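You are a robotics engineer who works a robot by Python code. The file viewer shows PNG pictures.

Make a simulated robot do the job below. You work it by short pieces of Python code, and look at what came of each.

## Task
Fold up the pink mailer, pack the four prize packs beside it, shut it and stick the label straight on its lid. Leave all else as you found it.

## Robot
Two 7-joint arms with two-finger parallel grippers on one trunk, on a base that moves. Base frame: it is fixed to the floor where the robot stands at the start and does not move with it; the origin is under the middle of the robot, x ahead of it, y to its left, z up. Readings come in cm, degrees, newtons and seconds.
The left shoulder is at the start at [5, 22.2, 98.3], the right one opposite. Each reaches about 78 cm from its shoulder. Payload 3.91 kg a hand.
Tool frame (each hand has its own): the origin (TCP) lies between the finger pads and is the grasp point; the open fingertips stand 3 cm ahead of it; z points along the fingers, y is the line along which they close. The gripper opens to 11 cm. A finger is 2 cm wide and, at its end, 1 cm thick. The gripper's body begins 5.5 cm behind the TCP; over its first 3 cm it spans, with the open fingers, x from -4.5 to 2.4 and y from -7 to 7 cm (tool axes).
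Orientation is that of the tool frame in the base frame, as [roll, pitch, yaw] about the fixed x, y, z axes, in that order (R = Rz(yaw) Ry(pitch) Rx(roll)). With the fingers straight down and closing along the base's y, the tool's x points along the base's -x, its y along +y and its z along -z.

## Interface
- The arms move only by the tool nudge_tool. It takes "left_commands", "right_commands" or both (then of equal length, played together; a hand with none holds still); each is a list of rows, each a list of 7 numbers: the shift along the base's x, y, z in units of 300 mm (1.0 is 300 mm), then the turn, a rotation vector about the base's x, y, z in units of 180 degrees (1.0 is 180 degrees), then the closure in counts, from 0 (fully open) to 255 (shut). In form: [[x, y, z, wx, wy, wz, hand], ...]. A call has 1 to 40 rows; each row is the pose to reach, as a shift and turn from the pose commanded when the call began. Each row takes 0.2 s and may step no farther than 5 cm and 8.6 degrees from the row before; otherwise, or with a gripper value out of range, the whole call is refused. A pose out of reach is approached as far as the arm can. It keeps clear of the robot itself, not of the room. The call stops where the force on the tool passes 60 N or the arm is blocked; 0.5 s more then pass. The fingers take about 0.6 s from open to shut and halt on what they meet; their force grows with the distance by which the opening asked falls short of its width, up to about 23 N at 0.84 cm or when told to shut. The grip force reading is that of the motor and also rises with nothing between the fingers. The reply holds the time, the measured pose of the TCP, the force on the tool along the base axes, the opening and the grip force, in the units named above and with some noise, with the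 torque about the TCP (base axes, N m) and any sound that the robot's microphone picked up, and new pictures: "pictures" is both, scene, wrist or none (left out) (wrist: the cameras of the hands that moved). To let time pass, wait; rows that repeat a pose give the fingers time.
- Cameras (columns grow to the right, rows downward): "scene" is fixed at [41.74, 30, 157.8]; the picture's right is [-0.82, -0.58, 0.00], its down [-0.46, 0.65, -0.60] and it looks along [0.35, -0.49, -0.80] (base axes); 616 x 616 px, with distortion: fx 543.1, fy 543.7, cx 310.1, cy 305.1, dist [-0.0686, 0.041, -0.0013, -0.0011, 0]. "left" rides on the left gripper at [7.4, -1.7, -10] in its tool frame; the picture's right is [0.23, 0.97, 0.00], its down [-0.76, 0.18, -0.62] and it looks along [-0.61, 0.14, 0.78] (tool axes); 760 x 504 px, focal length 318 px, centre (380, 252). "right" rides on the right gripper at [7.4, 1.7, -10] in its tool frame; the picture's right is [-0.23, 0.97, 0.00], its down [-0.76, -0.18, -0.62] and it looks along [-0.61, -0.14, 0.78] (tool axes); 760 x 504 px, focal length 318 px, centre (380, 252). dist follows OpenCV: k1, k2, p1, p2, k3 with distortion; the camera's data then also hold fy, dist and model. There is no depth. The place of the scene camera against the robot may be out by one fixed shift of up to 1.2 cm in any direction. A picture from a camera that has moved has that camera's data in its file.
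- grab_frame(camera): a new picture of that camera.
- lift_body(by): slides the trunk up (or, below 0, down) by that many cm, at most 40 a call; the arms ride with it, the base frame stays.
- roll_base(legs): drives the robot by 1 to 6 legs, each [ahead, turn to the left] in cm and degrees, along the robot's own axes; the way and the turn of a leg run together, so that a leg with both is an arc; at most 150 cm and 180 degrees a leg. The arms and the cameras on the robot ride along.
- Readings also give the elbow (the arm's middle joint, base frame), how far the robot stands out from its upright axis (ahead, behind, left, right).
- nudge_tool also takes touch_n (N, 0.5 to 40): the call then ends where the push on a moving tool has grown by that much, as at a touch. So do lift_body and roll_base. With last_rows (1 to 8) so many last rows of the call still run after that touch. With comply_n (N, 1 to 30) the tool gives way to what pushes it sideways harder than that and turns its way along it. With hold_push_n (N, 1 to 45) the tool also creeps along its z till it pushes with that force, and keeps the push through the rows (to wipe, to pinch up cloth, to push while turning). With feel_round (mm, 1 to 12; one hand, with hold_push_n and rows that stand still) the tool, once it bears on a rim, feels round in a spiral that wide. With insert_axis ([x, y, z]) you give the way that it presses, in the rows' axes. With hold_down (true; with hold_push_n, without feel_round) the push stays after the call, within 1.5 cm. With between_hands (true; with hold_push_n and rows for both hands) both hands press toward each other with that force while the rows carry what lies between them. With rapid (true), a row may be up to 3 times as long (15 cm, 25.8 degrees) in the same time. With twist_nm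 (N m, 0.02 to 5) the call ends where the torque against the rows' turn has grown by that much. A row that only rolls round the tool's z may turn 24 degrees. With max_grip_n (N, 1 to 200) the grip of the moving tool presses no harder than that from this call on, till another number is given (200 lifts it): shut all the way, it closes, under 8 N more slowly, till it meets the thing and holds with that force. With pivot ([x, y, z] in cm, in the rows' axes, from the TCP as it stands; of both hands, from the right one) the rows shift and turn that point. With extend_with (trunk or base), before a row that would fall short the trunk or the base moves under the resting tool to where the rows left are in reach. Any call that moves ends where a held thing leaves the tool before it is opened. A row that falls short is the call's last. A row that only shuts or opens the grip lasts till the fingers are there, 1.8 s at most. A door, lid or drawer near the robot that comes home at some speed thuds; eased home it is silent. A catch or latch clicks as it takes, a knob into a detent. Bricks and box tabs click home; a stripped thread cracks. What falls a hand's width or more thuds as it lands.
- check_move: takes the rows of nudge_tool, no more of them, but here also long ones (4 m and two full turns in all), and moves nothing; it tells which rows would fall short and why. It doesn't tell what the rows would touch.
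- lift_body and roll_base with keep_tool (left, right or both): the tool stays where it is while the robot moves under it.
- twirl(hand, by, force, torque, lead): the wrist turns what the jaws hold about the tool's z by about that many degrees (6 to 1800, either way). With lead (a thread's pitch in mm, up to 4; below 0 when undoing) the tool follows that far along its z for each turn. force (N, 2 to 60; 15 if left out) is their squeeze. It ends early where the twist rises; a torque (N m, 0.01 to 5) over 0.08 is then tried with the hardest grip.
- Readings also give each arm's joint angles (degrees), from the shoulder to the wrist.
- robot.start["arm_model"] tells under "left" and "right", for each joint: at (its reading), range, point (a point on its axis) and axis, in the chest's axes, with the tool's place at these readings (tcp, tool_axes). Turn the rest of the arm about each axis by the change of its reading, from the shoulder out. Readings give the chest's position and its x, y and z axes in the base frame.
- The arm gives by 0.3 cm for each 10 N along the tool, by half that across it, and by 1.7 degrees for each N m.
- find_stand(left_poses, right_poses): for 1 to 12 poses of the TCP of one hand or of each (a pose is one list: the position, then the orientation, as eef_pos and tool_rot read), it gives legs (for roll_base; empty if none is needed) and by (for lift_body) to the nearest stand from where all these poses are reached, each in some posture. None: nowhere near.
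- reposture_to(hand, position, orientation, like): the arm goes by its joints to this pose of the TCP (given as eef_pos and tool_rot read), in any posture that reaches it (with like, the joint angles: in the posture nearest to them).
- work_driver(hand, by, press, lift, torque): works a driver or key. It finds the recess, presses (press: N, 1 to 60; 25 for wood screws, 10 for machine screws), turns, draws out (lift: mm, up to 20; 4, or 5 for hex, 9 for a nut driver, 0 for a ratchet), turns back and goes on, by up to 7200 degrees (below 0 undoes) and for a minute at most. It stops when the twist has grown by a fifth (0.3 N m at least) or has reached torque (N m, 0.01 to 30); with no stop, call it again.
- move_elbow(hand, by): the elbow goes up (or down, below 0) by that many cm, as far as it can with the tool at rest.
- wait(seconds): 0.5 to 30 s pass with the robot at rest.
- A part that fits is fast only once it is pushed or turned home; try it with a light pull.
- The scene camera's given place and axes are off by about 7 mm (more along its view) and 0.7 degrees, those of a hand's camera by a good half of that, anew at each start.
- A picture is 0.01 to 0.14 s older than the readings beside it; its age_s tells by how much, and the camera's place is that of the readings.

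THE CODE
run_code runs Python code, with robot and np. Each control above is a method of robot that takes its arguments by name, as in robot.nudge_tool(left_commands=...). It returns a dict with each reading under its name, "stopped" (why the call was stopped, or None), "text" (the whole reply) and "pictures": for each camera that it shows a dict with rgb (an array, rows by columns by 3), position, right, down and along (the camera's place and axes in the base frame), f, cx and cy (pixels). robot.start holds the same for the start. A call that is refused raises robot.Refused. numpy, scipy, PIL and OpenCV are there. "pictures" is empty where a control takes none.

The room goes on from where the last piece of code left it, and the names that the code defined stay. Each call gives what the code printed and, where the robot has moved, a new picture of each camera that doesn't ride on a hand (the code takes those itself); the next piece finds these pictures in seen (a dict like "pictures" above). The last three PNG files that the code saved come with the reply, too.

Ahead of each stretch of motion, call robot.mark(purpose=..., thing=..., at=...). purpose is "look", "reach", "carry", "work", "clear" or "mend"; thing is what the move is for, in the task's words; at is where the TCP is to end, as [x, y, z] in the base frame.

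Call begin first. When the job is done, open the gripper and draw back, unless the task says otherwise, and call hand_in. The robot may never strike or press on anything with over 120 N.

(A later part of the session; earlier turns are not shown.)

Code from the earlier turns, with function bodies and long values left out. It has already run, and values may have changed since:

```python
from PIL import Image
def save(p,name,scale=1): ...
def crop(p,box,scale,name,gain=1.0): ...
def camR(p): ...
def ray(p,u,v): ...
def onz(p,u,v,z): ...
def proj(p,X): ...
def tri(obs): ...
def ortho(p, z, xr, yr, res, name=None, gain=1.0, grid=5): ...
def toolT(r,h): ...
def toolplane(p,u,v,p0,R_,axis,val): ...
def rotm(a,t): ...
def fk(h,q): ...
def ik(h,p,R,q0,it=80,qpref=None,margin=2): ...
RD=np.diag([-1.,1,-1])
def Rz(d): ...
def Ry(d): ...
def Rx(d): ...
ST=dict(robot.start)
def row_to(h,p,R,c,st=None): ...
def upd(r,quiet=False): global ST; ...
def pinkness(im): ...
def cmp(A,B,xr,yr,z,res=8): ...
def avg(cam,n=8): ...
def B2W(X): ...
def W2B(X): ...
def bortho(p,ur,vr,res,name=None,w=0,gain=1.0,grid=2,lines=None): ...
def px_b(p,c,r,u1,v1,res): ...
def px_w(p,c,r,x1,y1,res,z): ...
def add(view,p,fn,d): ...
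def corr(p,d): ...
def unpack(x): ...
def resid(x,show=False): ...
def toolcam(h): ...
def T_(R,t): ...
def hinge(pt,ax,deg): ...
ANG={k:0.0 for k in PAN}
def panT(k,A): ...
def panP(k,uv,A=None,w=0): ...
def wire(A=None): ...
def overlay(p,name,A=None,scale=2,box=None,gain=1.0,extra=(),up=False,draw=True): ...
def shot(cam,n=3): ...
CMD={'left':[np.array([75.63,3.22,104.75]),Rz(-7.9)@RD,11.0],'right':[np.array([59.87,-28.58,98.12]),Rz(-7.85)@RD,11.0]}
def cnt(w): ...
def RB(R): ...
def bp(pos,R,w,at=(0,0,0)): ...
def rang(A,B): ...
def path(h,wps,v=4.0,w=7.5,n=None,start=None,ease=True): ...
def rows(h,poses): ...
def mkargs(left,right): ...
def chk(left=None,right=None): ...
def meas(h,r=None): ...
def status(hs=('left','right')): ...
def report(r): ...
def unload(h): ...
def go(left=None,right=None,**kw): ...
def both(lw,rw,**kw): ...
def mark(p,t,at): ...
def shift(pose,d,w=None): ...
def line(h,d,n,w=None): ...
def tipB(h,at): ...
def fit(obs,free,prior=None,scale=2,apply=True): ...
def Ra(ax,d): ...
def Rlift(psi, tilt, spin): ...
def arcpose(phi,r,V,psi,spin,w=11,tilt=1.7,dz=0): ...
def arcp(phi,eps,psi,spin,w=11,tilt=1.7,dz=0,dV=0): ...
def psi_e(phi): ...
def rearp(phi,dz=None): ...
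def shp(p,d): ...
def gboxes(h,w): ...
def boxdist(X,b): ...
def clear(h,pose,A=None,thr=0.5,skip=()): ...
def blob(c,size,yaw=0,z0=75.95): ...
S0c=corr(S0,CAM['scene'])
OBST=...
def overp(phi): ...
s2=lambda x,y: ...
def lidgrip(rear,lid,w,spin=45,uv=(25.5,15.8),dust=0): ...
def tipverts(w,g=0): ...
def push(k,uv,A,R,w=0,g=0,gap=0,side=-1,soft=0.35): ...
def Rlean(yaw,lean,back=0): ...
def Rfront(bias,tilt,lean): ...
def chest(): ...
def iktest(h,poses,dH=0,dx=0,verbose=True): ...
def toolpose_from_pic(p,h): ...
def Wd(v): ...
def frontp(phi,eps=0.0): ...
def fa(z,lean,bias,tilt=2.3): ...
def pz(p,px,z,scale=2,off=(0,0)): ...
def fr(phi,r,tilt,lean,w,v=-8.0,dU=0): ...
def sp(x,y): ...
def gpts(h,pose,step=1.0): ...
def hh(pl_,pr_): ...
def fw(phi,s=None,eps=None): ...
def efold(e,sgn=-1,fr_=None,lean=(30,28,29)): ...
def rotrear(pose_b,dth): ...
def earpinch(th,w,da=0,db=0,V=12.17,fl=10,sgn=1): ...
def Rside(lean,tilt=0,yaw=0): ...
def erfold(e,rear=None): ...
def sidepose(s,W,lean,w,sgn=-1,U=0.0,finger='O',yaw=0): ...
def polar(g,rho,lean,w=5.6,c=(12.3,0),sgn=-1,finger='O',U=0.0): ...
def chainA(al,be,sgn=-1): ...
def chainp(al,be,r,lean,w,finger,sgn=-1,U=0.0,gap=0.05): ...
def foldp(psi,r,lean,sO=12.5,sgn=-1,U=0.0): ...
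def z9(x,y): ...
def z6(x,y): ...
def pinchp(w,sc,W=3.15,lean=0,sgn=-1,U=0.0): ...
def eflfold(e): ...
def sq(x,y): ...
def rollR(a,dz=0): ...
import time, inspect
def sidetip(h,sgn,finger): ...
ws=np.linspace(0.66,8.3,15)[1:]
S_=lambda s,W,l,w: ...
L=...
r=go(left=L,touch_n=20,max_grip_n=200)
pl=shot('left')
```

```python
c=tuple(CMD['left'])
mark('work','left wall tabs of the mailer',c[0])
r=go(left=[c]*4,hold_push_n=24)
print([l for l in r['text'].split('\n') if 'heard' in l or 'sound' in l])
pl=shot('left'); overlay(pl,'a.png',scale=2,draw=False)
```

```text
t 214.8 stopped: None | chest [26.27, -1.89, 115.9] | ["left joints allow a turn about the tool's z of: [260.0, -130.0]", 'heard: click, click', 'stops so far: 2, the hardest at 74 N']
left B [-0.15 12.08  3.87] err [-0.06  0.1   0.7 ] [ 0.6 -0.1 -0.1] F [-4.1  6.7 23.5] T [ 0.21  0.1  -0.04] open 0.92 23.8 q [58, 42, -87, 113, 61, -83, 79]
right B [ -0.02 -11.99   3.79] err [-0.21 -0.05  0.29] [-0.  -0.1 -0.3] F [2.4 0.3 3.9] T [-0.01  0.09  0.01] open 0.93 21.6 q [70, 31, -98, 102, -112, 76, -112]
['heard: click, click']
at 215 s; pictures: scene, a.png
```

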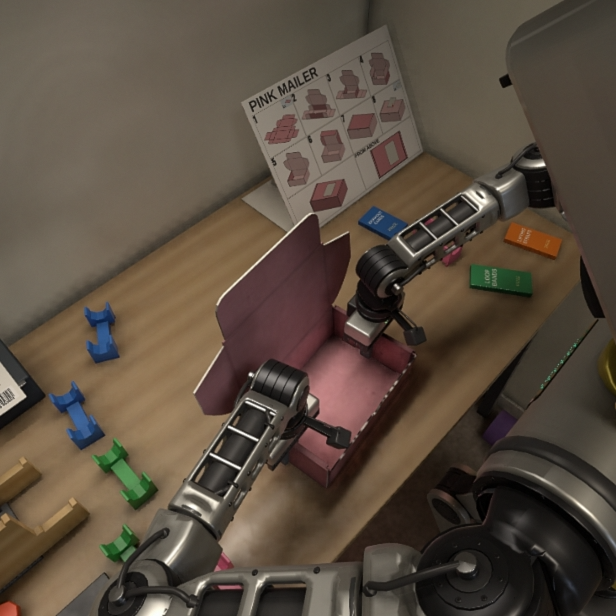

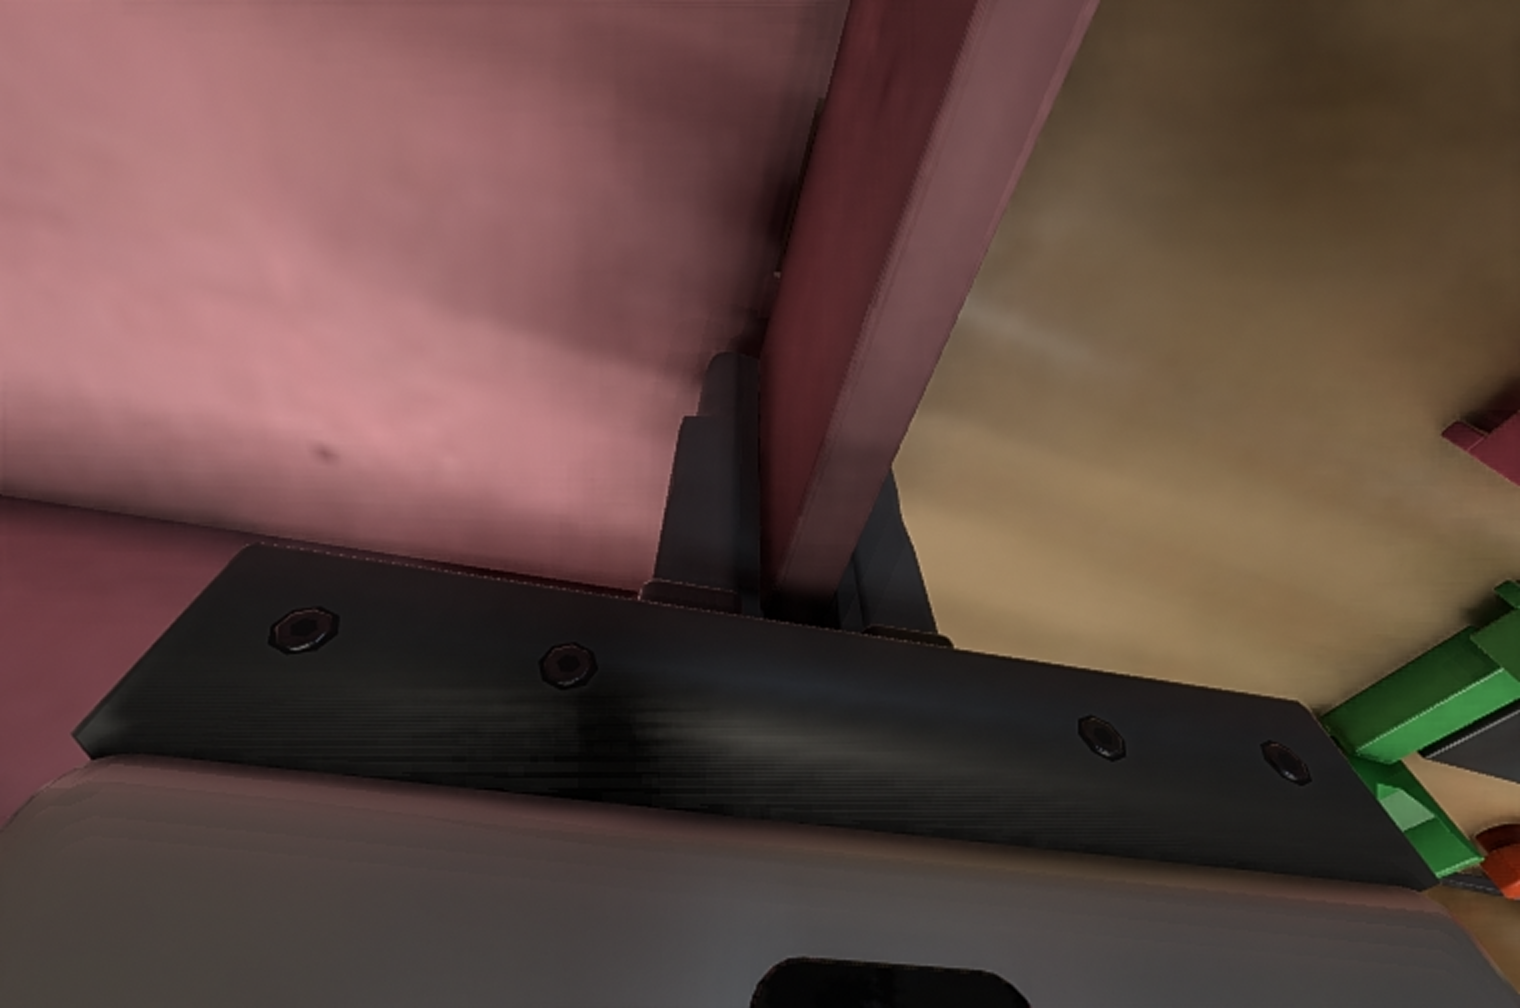

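```python
overlay(S0c,'a.png',scale=2.4,draw=False,gain=1.3)
crop(S0c,(330,130,616,330),5,'b.png',1.5)
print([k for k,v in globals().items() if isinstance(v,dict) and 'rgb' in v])
print(robot.start['pictures'].keys())
im=np.hstack([robot.start['pictures'][k]['rgb'] for k in ('left','right')]); Image.fromarray(im).save('c.png')
```

```text
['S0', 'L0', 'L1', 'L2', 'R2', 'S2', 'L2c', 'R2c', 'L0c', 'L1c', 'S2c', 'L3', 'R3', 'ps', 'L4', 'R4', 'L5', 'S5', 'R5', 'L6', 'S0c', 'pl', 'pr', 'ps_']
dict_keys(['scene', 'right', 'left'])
at 215 s; pictures: a.png, b.png, c.png
```

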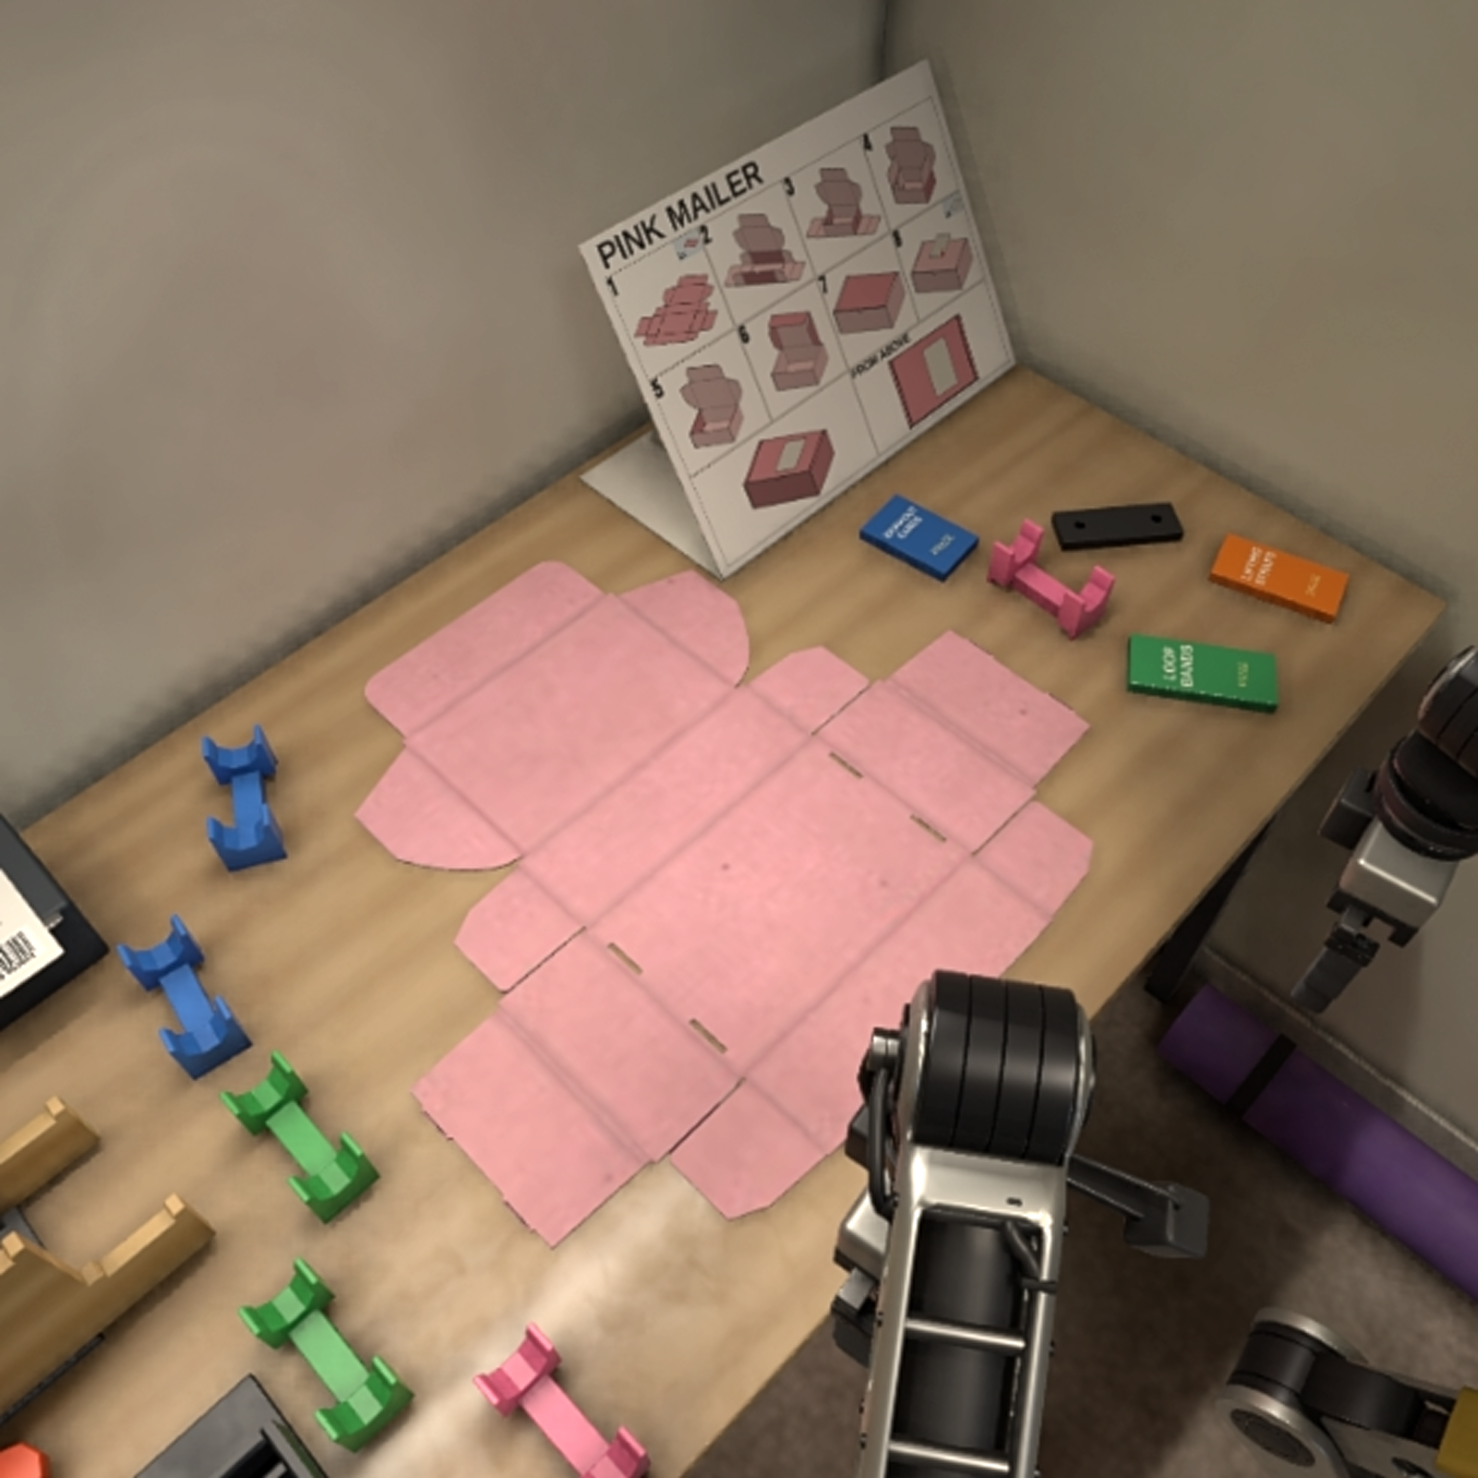

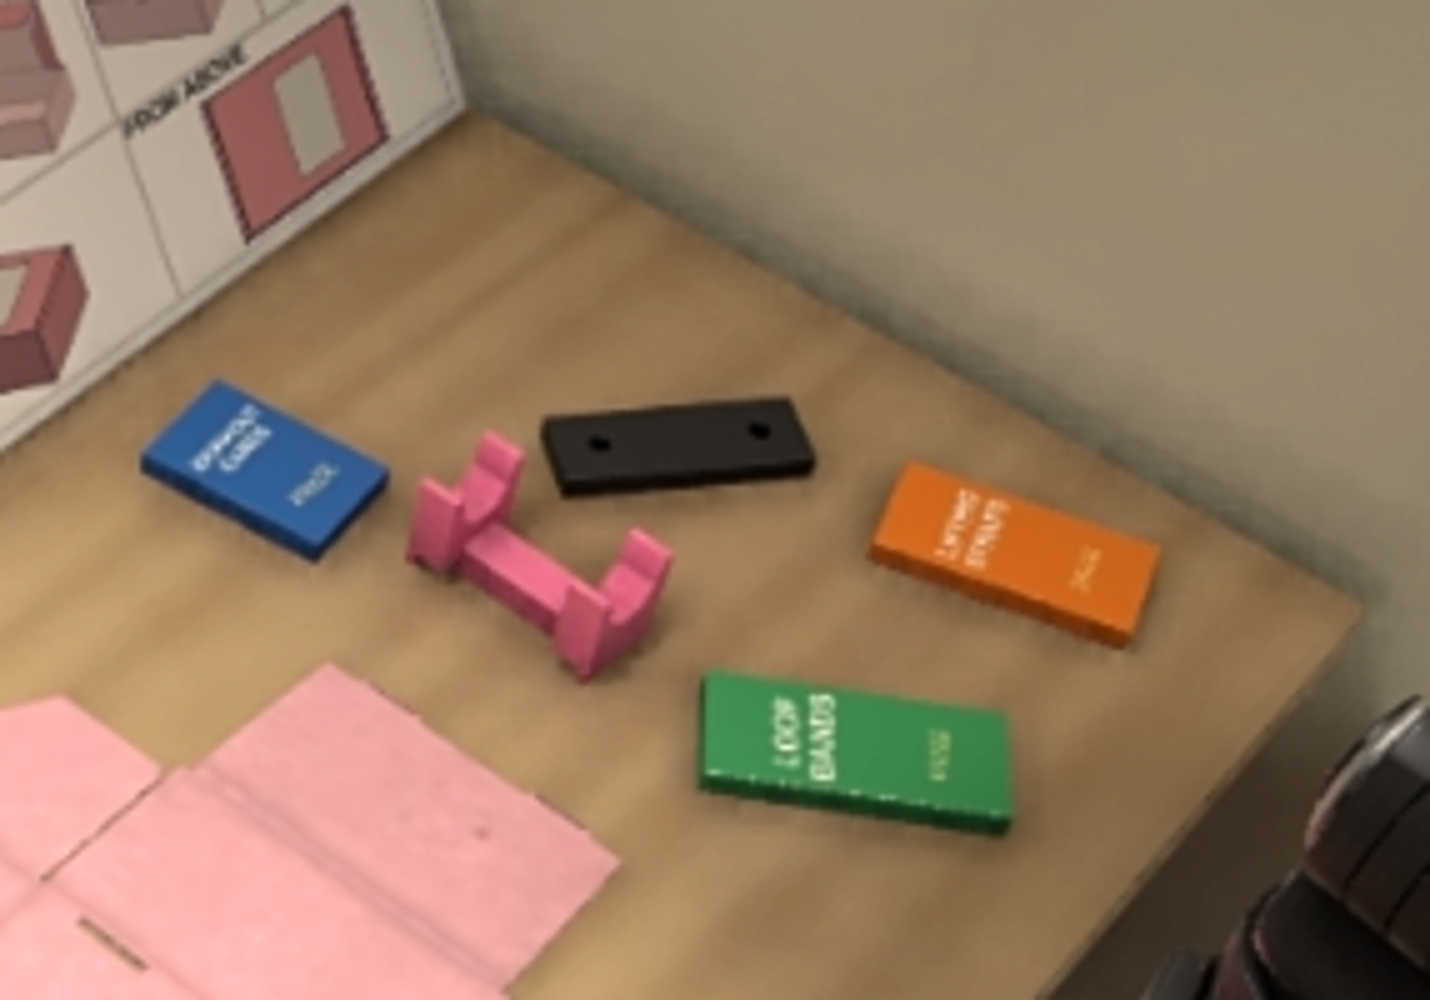

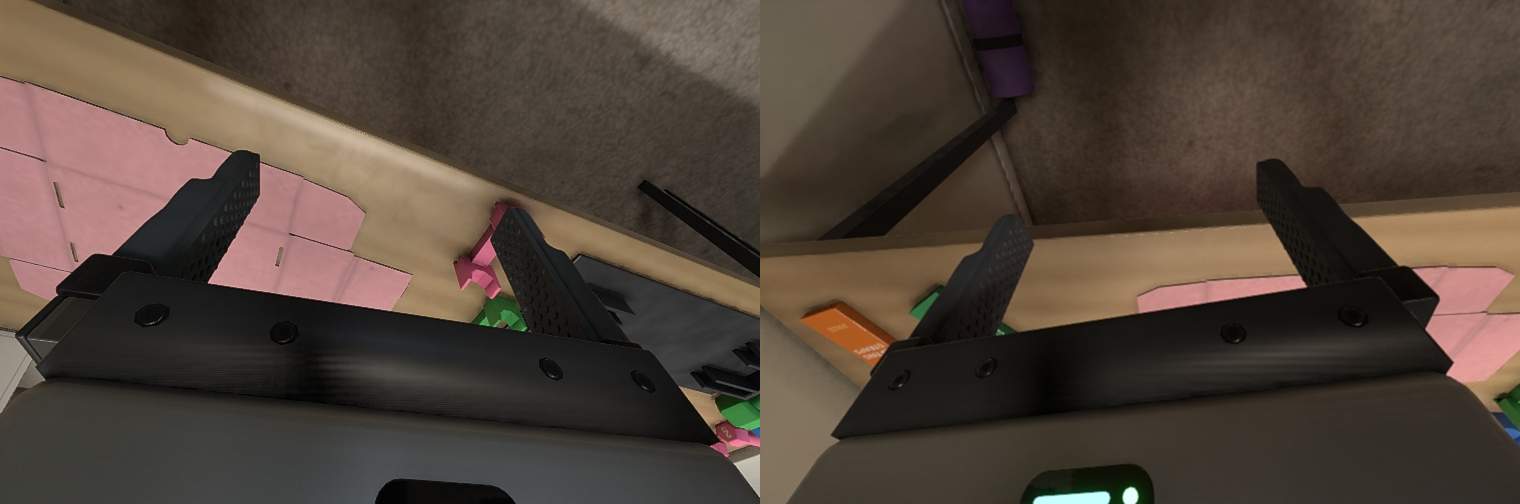

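```python
def camfor(h,pose):
    p,R,w=pose; s=-1 if h=='left' else 1
    pos=p+R@np.array([7.4,1.7*s,-10]); ri=R@np.array([-0.23*s,0.97,0]); dn=R@np.array([-0.76,-0.18*s,-0.62]); al=R@np.array([-0.61,-0.14*s,0.78])
    return pos,ri,dn,al
def foot(h,pose,z=76):
    pos,ri,dn,al=camfor(h,pose); out=[]
    px=[(0,0),(380,0),(760,0),(760,400),(380,300),(0,290)] if h=='left' else [(760,0),(380,0),(0,0),(0,400),(380,300),(760,290)]
    for u,v in px:
        d=al+ri*(u-380)/318+dn*(v-252)/318
        out.append(None if d[2]>-0.02 else (pos+d*(z-pos[2])/d[2])[:2].round().astype(int).tolist())
    return out
for P,yaw,tilt in [((58,30,110),25,8),((58,32,112),35,10),((60,35,112),20,10),((56,34,112),45,5)]:
    q=(np.array(P,float),Rz(yaw)@Ry(-tilt)@RD,3.0); print(P,yaw,tilt,foot('left',q)); iktest('left',[q])
print(OBST.keys())
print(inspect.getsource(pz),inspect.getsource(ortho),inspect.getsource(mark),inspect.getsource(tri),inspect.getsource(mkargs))
```

```text
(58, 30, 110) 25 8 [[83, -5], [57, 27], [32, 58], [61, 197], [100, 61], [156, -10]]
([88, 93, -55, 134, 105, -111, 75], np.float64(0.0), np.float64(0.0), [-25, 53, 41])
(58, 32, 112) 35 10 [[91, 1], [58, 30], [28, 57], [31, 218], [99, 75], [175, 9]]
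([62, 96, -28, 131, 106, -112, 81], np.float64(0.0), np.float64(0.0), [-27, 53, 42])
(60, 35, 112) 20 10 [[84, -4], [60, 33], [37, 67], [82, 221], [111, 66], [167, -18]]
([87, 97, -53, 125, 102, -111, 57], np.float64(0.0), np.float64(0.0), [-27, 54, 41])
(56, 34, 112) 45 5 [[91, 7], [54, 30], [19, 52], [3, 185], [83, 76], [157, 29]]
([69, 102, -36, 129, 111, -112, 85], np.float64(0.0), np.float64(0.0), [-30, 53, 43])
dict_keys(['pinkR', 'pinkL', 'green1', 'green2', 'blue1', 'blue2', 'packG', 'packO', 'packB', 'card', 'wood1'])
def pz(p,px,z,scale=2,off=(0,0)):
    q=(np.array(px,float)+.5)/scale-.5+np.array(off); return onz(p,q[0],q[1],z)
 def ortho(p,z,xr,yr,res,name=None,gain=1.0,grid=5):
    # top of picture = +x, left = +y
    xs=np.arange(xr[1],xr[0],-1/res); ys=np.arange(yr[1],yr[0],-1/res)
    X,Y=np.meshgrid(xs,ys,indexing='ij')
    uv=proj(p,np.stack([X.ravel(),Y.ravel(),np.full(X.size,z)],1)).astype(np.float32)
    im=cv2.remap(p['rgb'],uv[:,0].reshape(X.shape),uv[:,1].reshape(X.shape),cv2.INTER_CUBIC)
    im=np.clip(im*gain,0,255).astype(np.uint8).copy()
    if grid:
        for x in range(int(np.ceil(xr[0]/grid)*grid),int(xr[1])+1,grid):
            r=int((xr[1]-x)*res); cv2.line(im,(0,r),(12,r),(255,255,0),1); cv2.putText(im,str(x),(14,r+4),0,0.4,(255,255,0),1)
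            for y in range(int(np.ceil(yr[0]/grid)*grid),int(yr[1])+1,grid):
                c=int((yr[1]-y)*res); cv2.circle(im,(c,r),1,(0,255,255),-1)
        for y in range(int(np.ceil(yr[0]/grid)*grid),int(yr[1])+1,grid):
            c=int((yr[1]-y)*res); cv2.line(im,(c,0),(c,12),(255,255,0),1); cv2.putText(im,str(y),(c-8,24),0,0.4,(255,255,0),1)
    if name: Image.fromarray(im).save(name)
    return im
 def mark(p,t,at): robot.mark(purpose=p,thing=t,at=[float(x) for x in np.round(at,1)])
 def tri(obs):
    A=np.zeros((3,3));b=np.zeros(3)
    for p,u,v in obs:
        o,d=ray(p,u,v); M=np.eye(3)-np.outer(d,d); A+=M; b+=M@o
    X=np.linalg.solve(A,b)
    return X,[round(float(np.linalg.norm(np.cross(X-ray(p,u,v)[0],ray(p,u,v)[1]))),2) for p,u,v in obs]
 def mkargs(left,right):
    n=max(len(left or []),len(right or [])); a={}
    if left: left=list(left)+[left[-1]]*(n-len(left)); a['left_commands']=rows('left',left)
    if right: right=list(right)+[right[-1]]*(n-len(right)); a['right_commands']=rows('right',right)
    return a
at 215 s; pictures: none, as the robot has not moved
```

```python
print('table corners',pz(S0c,(1448,600),76,2.4).round(1),pz(S0c,(1022,365),76,2.4).round(1))
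ortho(S0c,77.8,(38,90),(-70,-35),20,'a.png',1.3)
for P,yaw in [((51.5,-45.7,88),25),((51.5,-45.7,79.2),25),((50.6,-59.5,88),7),((50.6,-59.5,79.2),7),((78.8,-45.5,88),0),((78.8,-45.5,79.2),0)]:
    q=(np.array(P,float),Rz(yaw)@RD,9.0); o=iktest('right',[q],verbose=False)[0]; print(P,o[:3],B2W(np.array(o[3],float)).round())
print(ST['right_elbow'],ST['left_elbow'])
print([ (j['range']) for j in robot.start['arm_model']['right']['joints']] if 'joints' in robot.start['arm_model']['right'] else robot.start['arm_model']['right'])
```

```text
table corners [ 37.1 -66.7  76. ] [ 83.3 -73.3  76. ]
(51.5, -45.7, 88) ([123, 87, -144, 124, -105, 74, -169], np.float64(1.5), np.float64(7.0)) [ 27. -54. 116.]
(51.5, -45.7, 79.2) ([104, 79, -144, 114, -110, 53, -169], np.float64(0.7), np.float64(3.7)) [ 31. -54. 116.]
(50.6, -59.5, 88) ([-30, 124, -18, 104, -81, 33, -169], np.float64(3.7), np.float64(14.1)) [ 34. -50. 129.]
(50.6, -59.5, 79.2) ([105, 85, -144, 97, -106, 52, -169], np.float64(1.9), np.float64(11.2)) [ 28. -54. 115.]
(78.8, -45.5, 88) ([88, 41, -106, 55, -85, 73, -169], np.float64(1.3), np.float64(6.0)) [ 49. -45. 114.]
(78.8, -45.5, 79.2) ([81, 36, -114, 49, -81, 61, -169], np.float64(1.5), np.float64(7.5)) [ 50. -43. 111.]
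[50.88, -41.22, 106.5] [56.63, 35.22, 103.85]
{'at': [81.1, 54.88, -55.58, 124.33, -78.37, 115.16, -109.51], 'range': [[-66.0, 170.0], [-23.0, 147.0], [-147.0, 147.0], [2.0, 144.0], [-164.0, 164.0], [-115.0, 115.0], [-172.0, 172.0]], 'point': [[5.0, -15.78, 0.0], [5.0, -22.22, 0.0], [10.07, -29.53, -0.8], [23.42, -45.62, -1.74], [28.0, -38.57, 2.54], [33.91, -21.86, 10.87], [33.91, -21.86, 5.37]], 'axis': [[0.0, -1.0, 0.0], [-0.1548, 0.0, -0.9879], [0.5684, -0.8179, -0.089], [-0.3291, -0.3252, 0.8865], [0.3021, 0.8532, 0.4252], [-0.9427, 0.3338, -0.0001], [0.0, -0.0001, -1.0]], 'slides': [False, False, False, False, False, False, False], 'tcp': [33.91, -21.86, -8.13], 'tool_axes': [[-1.0, -0.0002, 0.0], [-0.0002, 1.0, -0.0001], [0.0, -0.0001, -1.0]]}
at 215 s; pictures: a.png
```

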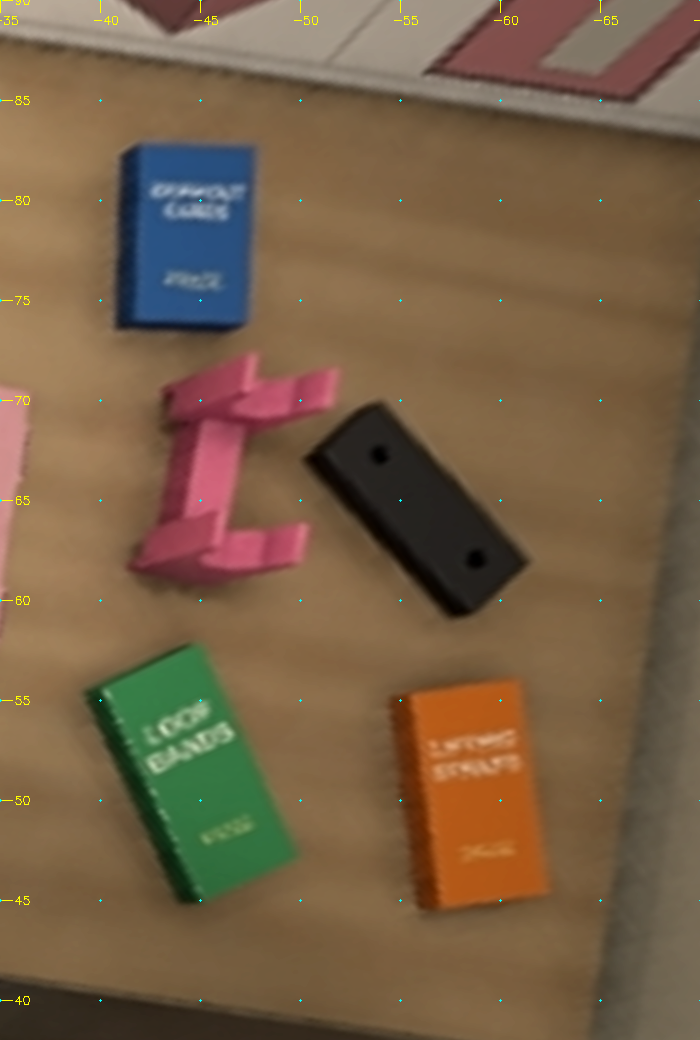

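```python
def wp(P,yaw,w,tilt=0,lean=0): return (np.array(P,float),Rz(yaw)@Rx(lean)@Ry(-tilt)@RD,w)
for yaw in (25,20,15):
    Rr=path('right',[bp([0,-12,13.5],Rside(0),3.2),wp((58,-28,93),yaw*0.4,6),wp((51.5,-45.5,88),yaw,9),wp((51.5,-45.5,79.2),yaw,9)])
    print(yaw,len(Rr)); chk(right=Rr)
for yaw in (7,0):
    Rr=path('right',[bp([0,-12,13.5],Rside(0),3.2),wp((58,-28,93),yaw*0.4,6),wp((50.6,-59,88),yaw,9),wp((50.6,-59,79.2),yaw,9)])
    print('orange',yaw,len(Rr)); chk(right=Rr)
for yaw in (0,-5):
    Rr=path('right',[bp([0,-12,13.5],Rside(0),3.2),wp((64,-28,93),yaw*0.4,6),wp((78.5,-45,88),yaw,9),wp((78.5,-45,79.2),yaw,9)])
    print('blue',yaw,len(Rr)); chk(right=Rr)
q=wp((62,32,105),30,3,15); print(foot('left',q)); iktest('left',[q])
```

```text
25 15
check: right hand would fall short: row 11, 12, 13, 14, 15 (row 11: joint 7 at its end (1 is at the shoulder); short by 1.8 cm and 2.0 degrees; another posture of the arm reaches the last pose; with extend_with the robot looks for a place from which the rows are in reach)
20 15
check: right hand would fall short: row 12, 13 (row 12: joint 7 at its end (1 is at the shoulder); short by 2.1 cm and 2.0 degrees; another posture of the arm reaches the last pose; with extend_with the robot looks for a place from which the rows are in reach)
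15 15
check: every row is in reach
orange 7 19
check: right hand would fall short: row 13, 14, 15, 16, 17, 18, 19 (row 13: joint 7 at its end (1 is at the shoulder); short by 3.6 cm and 0.0 degrees; another posture of the arm reaches the last pose; with extend_with the robot looks for a place from which the rows are in reach)
orange 0 19
check: right hand would fall short: row 13, 14, 15, 16, 17, 18, 19 (row 13: joint 7 at its end (1 is at the shoulder); short by 1.0 cm and 0.0 degrees; another posture of the arm reaches the last pose; with extend_with the robot looks for a place from which the rows are in reach)
blue 0 16
check: right hand would fall short: row 13, 14, 15, 16 (row 13: joint 7 at its end (1 is at the shoulder); short by 1.8 cm and 0.0 degrees; another posture of the arm reaches the last pose; with extend_with the robot looks for a place from which the rows are in reach)
blue -5 16
check: right hand would fall short: row 15, 16 (row 15: joint 7 at its end (1 is at the shoulder); short by 3.5 cm and 0.0 degrees; another posture of the arm reaches the last pose; with extend_with the robot looks for a place from which the rows are in reach)
[[89, 3], [63, 31], [40, 55], [54, 223], [107, 71], [180, 0]]
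([80, 95, -63, 134, 88, -98, 75], np.float64(0.0), np.float64(0.0), [-26, 53, 41])
at 215 s; pictures: scene
```

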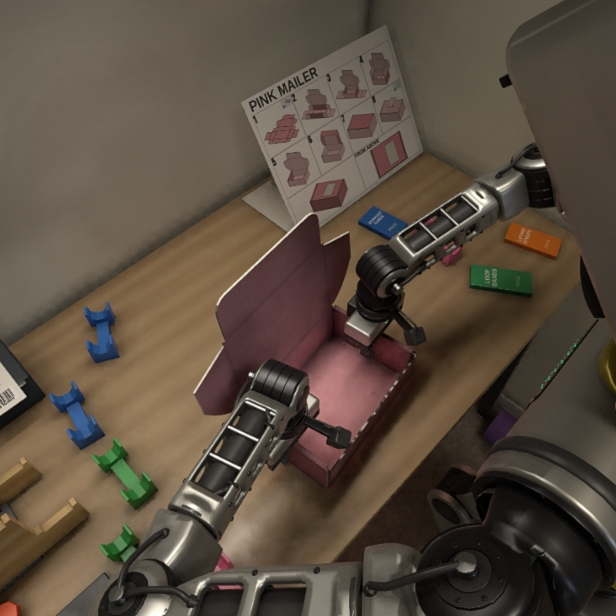

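```python
l0=bp([-0.1,12.05,3.9],Rside(0),0); l1=(l0[0],l0[1],3.0)
r0=bp([0,-11.98,3.8],Rside(0),0); r1=(r0[0],r0[1],3.0)
lookL=wp((62,32,105),30,3,15)
lw=[bp([-0.1,12.05,10.5],Rside(0),3.0),bp([-0.6,13.0,14.5],Rside(0),3.0),lookL]
rw=[bp([0,-11.98,10.5],Rside(0),3.0),bp([-0.6,-13.0,14.0],Rside(0),3.2),wp((57,-30,91),6,6),wp((51.5,-44.5,87.5),15,9.5)]
a=path('left',lw,start=l1); b=path('right',rw,start=r1); n=max(len(a),len(b))
a=path('left',lw,start=l1,n=n); b=path('right',rw,start=r1,n=n)
L=[l0,l1]+a; Rr=[r0,r1]+b
print(len(L),len(Rr))
ANG.update(outL=90,topL=90,inL=90)
for q in L[2:]: print('L',W2B(q[0]).round(1),clear('left',q))
for q in Rr[2:]: print('R',W2B(q[0]).round(1),clear('right',q))
if chk(L,Rr):
    mark('clear','side walls of the mailer',L[5][0])
    r=go(L[:6],Rr[:6]) if False else None
```

```text
14 14
L [-0.1 12.1  5.6] 
L [-0.1 12.1  8.6] 
L [-0.3 12.3 12.3] 
L [-0.7 13.4 15.4] 
L [-0.9 15.  18. ] 
L [-1.1 17.  20.4] 
L [-1.3 19.6 22.7] 
L [-1.4 22.7 24.8] 
L [-1.5 26.3 26.5] 
L [-1.6 30.4 27.8] 
L [-1.7 34.2 28.6] 
L [-1.7 36.5 28.9] 
R [  0.  -12.    5.5] 
R [  0.  -12.    8.8] 
R [ -0.2 -12.4  12.8] 
R [ -1.2 -14.1  14.3] 
R [ -2.8 -17.3  14.6] 
R [ -4.6 -21.3  14.9] 
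R [ -6.3 -25.2  14.9] 
R [ -7.7 -28.6  14.7] 
R [ -9.1 -32.1  14.1] 
R [-10.4 -35.6  13.1] 
R [-11.4 -38.5  12. ] 
R [-11.9 -40.1  11.4] 
check: every row is in reach
at 215 s; pictures: scene
```

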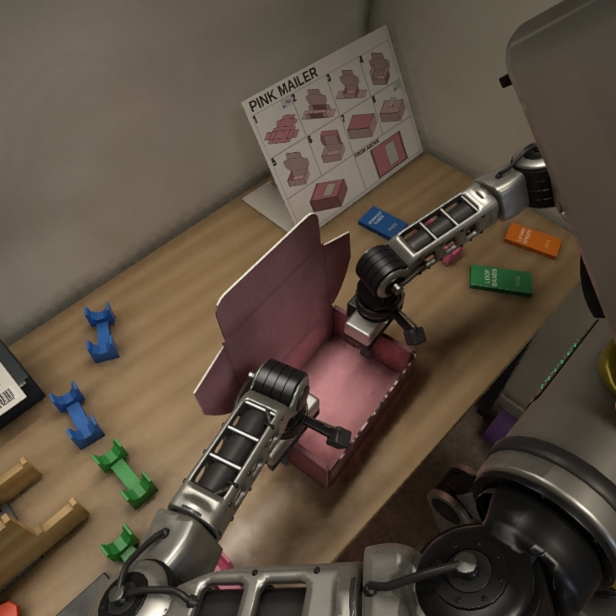

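```python
a=path('left',[bp([-0.1,12.05,13.0],Rside(0),3.0)],start=l1); b=path('right',[bp([0,-11.98,13.0],Rside(0),3.0)],start=r1)
mark('clear','side walls of the mailer',a[-1][0])
r=go([l0,l1]+a,[r0,r1]+b)
plB=shot('left'); prB=shot('right')
L=path('left',[bp([-1.0,18,20],Rz(6)@Rside(0,3),3.0),lookL],v=4.5)
mark('look','fourth prize pack and label',lookL[0])
r=go(left=L)
LK=shot('left'); overlay(LK,'a.png',scale=2,draw=False,up=True,gain=1.2)
ps_=shot('scene'); overlay(ps_,'b.png',scale=3,box=(150,190,450,500))
```

```text
t 216.7 stopped: None | chest [26.51, -1.85, 115.87] | ["left joints allow a turn about the tool's z of: [250.0, -90.0]", "right joints allow a turn about the tool's z of: [290.0, -60.0]", 'stops so far: 2, the hardest at 74 N']
left B [-0.02 11.95 12.94] err [ 0.04 -0.05 -0.03] [ 0.2 -0.1 -0.1] F [ 1.1 -0.3  0.1] T [ 0.01  0.01 -0.01] open 3.0 0.0 q [66, 44, -79, 121, 72, -94, 82]
right B [ -0.09 -11.94  13.17] err [-0.06  0.03  0.11] [-0.1 -0.1 -0.1] F [-0.3 -0.3 -0.8] T [-0.02 -0.    0.  ] open 3.01 0.0 q [79, 34, -92, 110, -102, 86, -110]
t 219.0 stopped: None | chest [26.49, -1.77, 115.85] | ["left joints allow a turn about the tool's z of: [240.0, -90.0]", 'stops so far: 2, the hardest at 74 N']
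left B [-1.65 36.55 28.76] err [ 0.02  0.06 -0.09] [0.2 0.1 0.1] F [-0.2  0.5  1.3] T [-0.01  0.01  0.  ] open 3.0 0.0 q [78, 96, -60, 134, 88, -98, 75]
right B [ -0.09 -11.97  13.12] err [-0.06 -0.    0.06] [-0.1 -0.1 -0.1] F [-0.   0.3 -0.5] T [-0.01  0.02 -0.01] open 3.01 0.0 q [79, 34, -92, 110, -102, 86, -110]
at 219 s; pictures: scene, a.png, b.png
```

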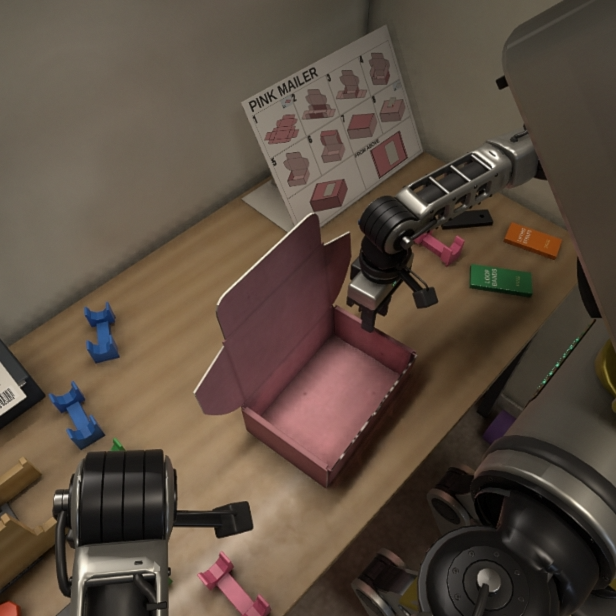

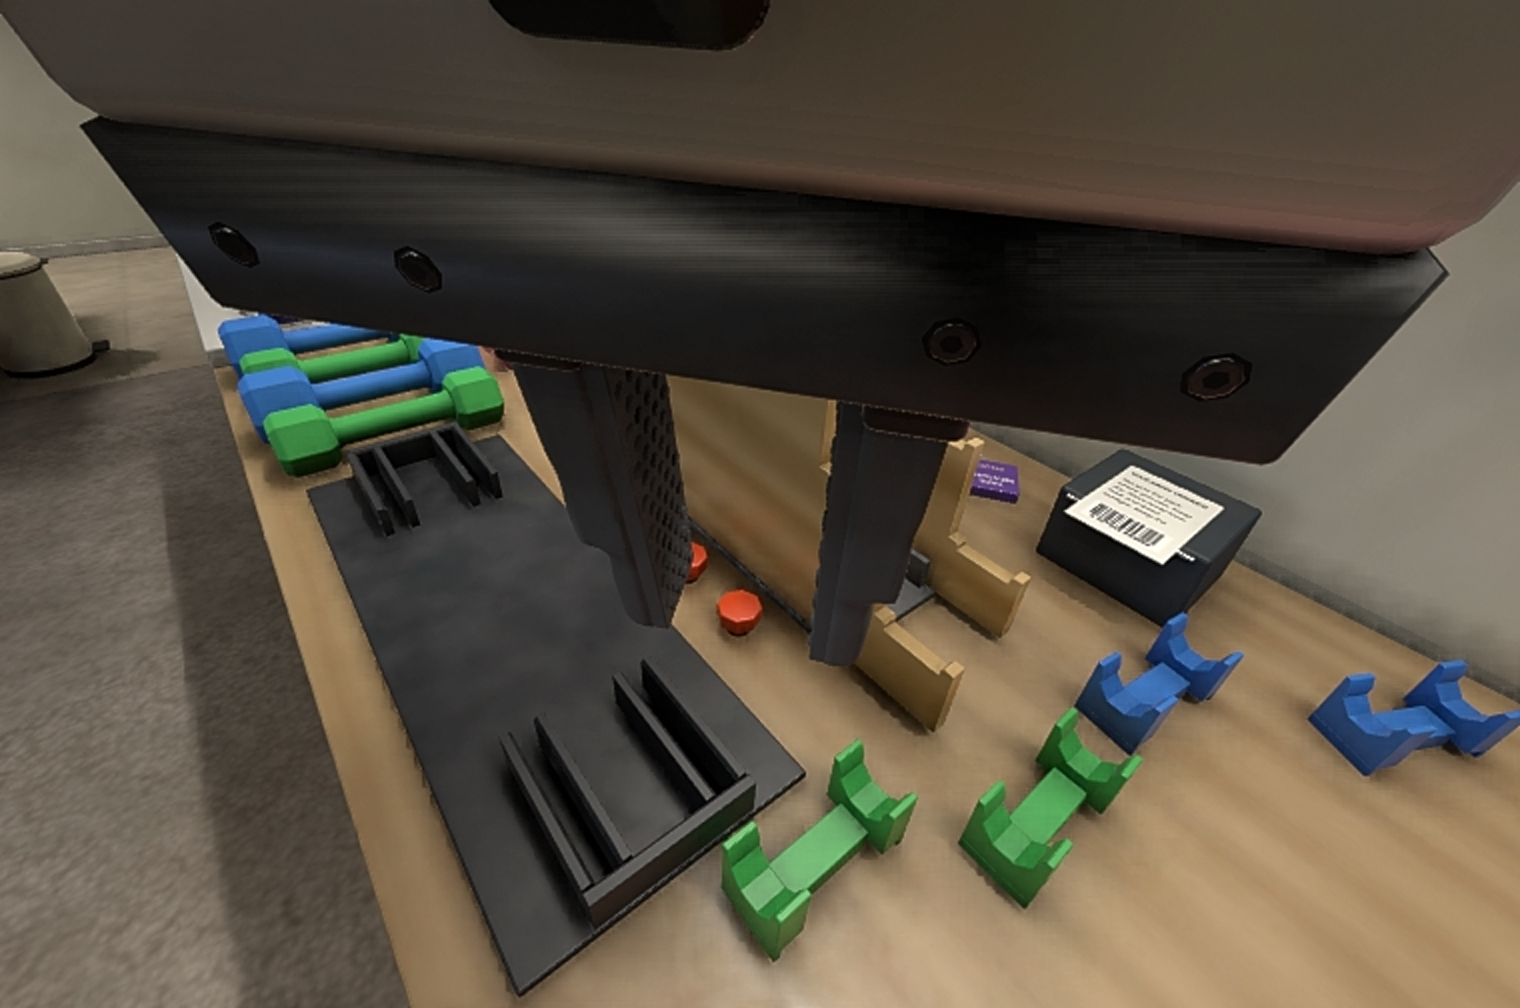

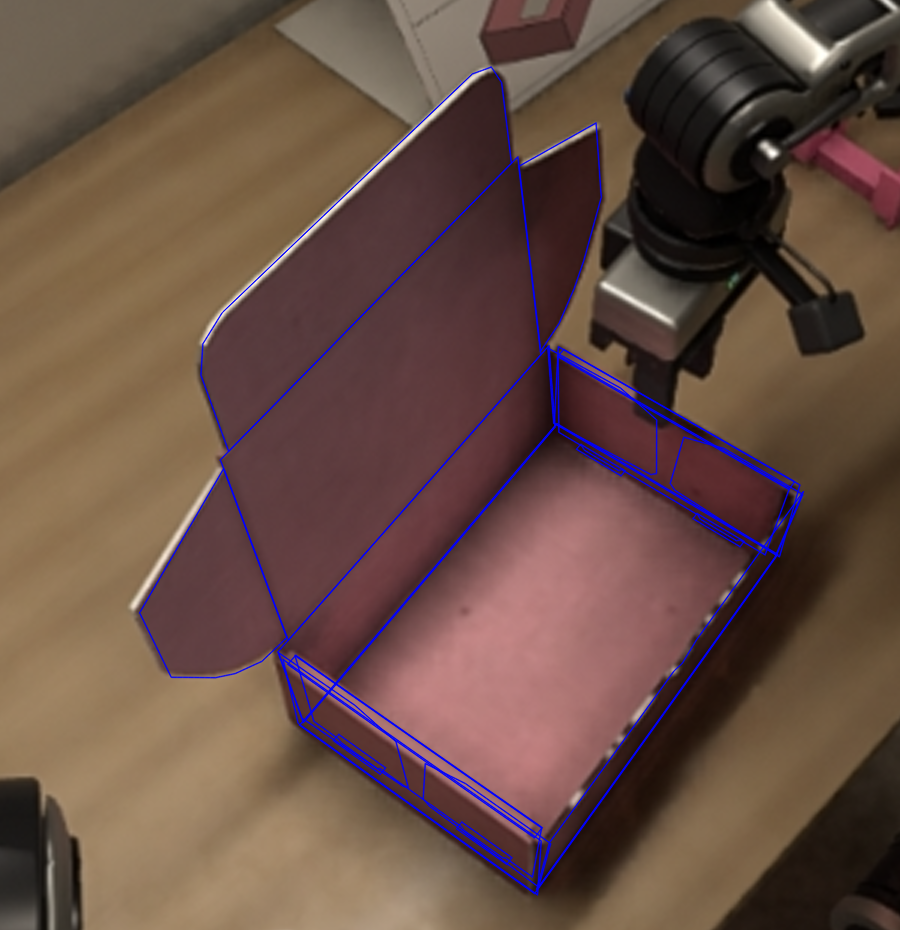

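```python
fl=lambda x,y:(1519-x,1007-y)
print('purple',pz(LK,fl(995,478),77.8).round(1))
overlay(LK,'a.png',scale=7,draw=False,up=True,gain=1.3,box=(110,170,320,310))
ortho(LK,76,(50,135),(-10,90),11,'b.png',1.2,grid=10)
print(LK['position'])
```

```text
purple [110.9  42.6  77.8]
[ 55.19059306  25.8781023  112.34219882]
at 219 s; pictures: a.png, b.png
```

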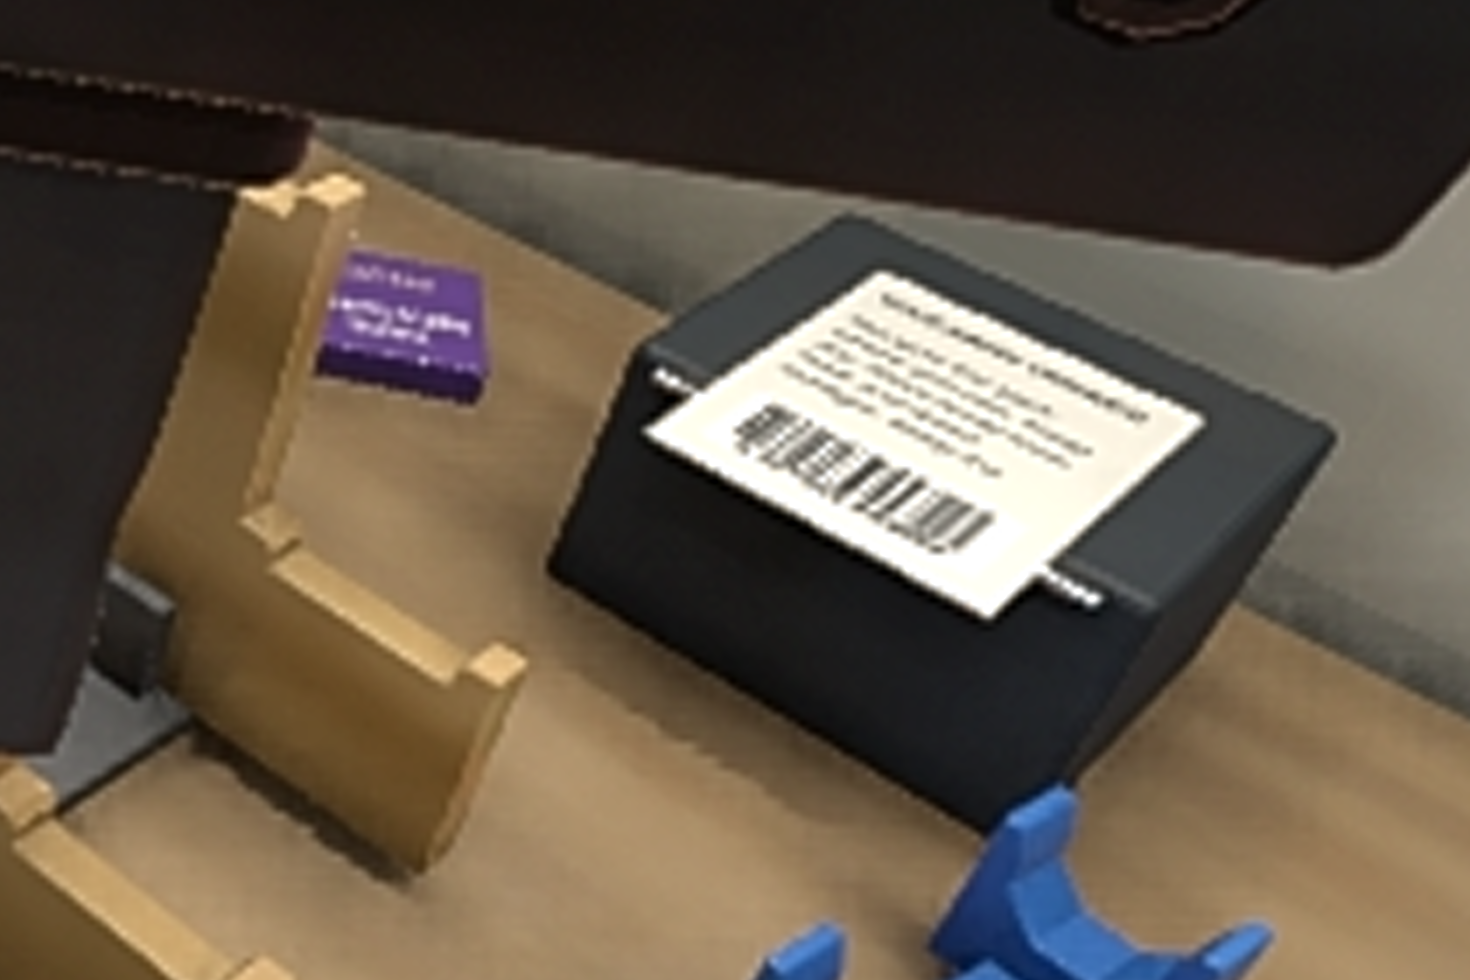

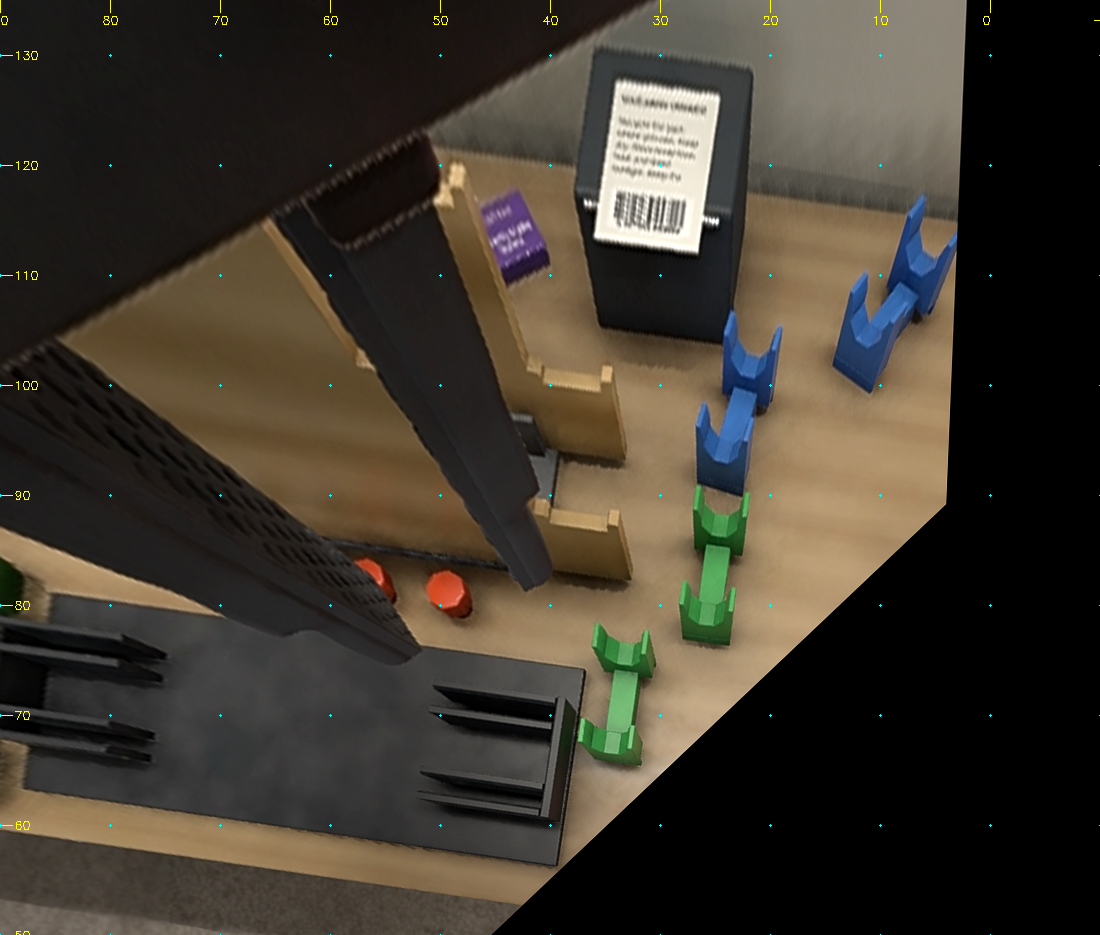

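```python
def onplane(p,px,P0,n,scale=2):
    q=(np.array(px,float)+.5)/scale-.5; o,d=ray(p,q[0],q[1]); return o+d*((np.array(P0)-o)@n)/(d@n)
nT=Rz(-7.5)@np.array([1.,0,0])
for name,P0,pts in [('far',(93.2,33.2,76),[(1000,637),(1022,582),(1008,578),(950,543),(972,447),(957,450)]),('near',(82.4,32.7,76),[(936,730),(955,672),(880,615),(822,468),(830,402),(668,378),(690,520)])]:
    for px in pts: print(name,px,onplane(LK,fl(*px),P0,nT).round(1))
crop(S0c,(0,320,130,616),5,'a.png',1.3)
z7=lambda x,y:(320-(x+.5)/7-.5,310-(y+.5)/7-.5)
for n,px in dict(baseL=(548,572),baseR=(1010,845)).items(): print(n,onz(LK,*z7(*px),76).round(1))
print(robot.start['text'])
```

```text
far (1000, 637) [93.2 33.2 76.1]
far (1022, 582) [93.2 33.2 81.9]
far (1008, 578) [93.3 34.2 81.5]
far (950, 543) [94.  39.3 81.3]
far (972, 447) [94.1 39.8 89.8]
far (957, 450) [94.2 40.8 89. ]
near (936, 730) [82.4 32.5 76.2]
near (955, 672) [82.4 32.7 82. ]
near (880, 615) [83.2 38.6 81.9]
near (822, 468) [84.1 45.3 89.8]
near (830, 402) [84.1 45.3 94.6]
near (668, 378) [86.4 63.1 89. ]
near (690, 520) [86.  60.3 75.9]
baseL [105.4  35.4  76. ]
baseR [103.8  23.9  76. ]
t: 0.0
left_eef_pos: [45.05, 11.69, 96.78]
left_tool_rot: [-179.9, 0.0, 180.0]
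left_wrist_force: [0.3, -0.8, -0.1]
left_ft_torque: [-0.01, -0.01, 0.01]
left_opening: 11.01
left_gripper_force: 0.1
left_joint angles: [99.0, 27.2, -69.0, 87.9, 97.8, -115.2, 63.9]
left_elbow: [31.64, 34.18, 103.39]
right_eef_pos: [34.02, -21.81, 90.13]
right_tool_rot: [-180.0, 0.0, 180.0]
right_wrist_force: [0.1, 0.0, 0.0]
right_ft_torque: [0.03, -0.01, 0.01]
right_opening: 11.0
right_gripper_force: 0.0
right_joint angles: [81.1, 54.9, -55.6, 124.3, -78.4, 115.2, -109.5]
right_elbow: [23.31, -45.61, 96.64]
trunk travel left (down, up): [-22.5, 25.7]
robot x, y, heading: [-0.14, -0.37, -0.1]
stands out: [49.6, 29.3, 41.2, 52.5]
chest position: [0.04, 0.09, 98.31]
chest axes: [[1.0, 0.0, 0.0], [0.0, 1.0, 0.0], [0.0, 0.0, 1.0]]
at 219 s; pictures: a.png
```

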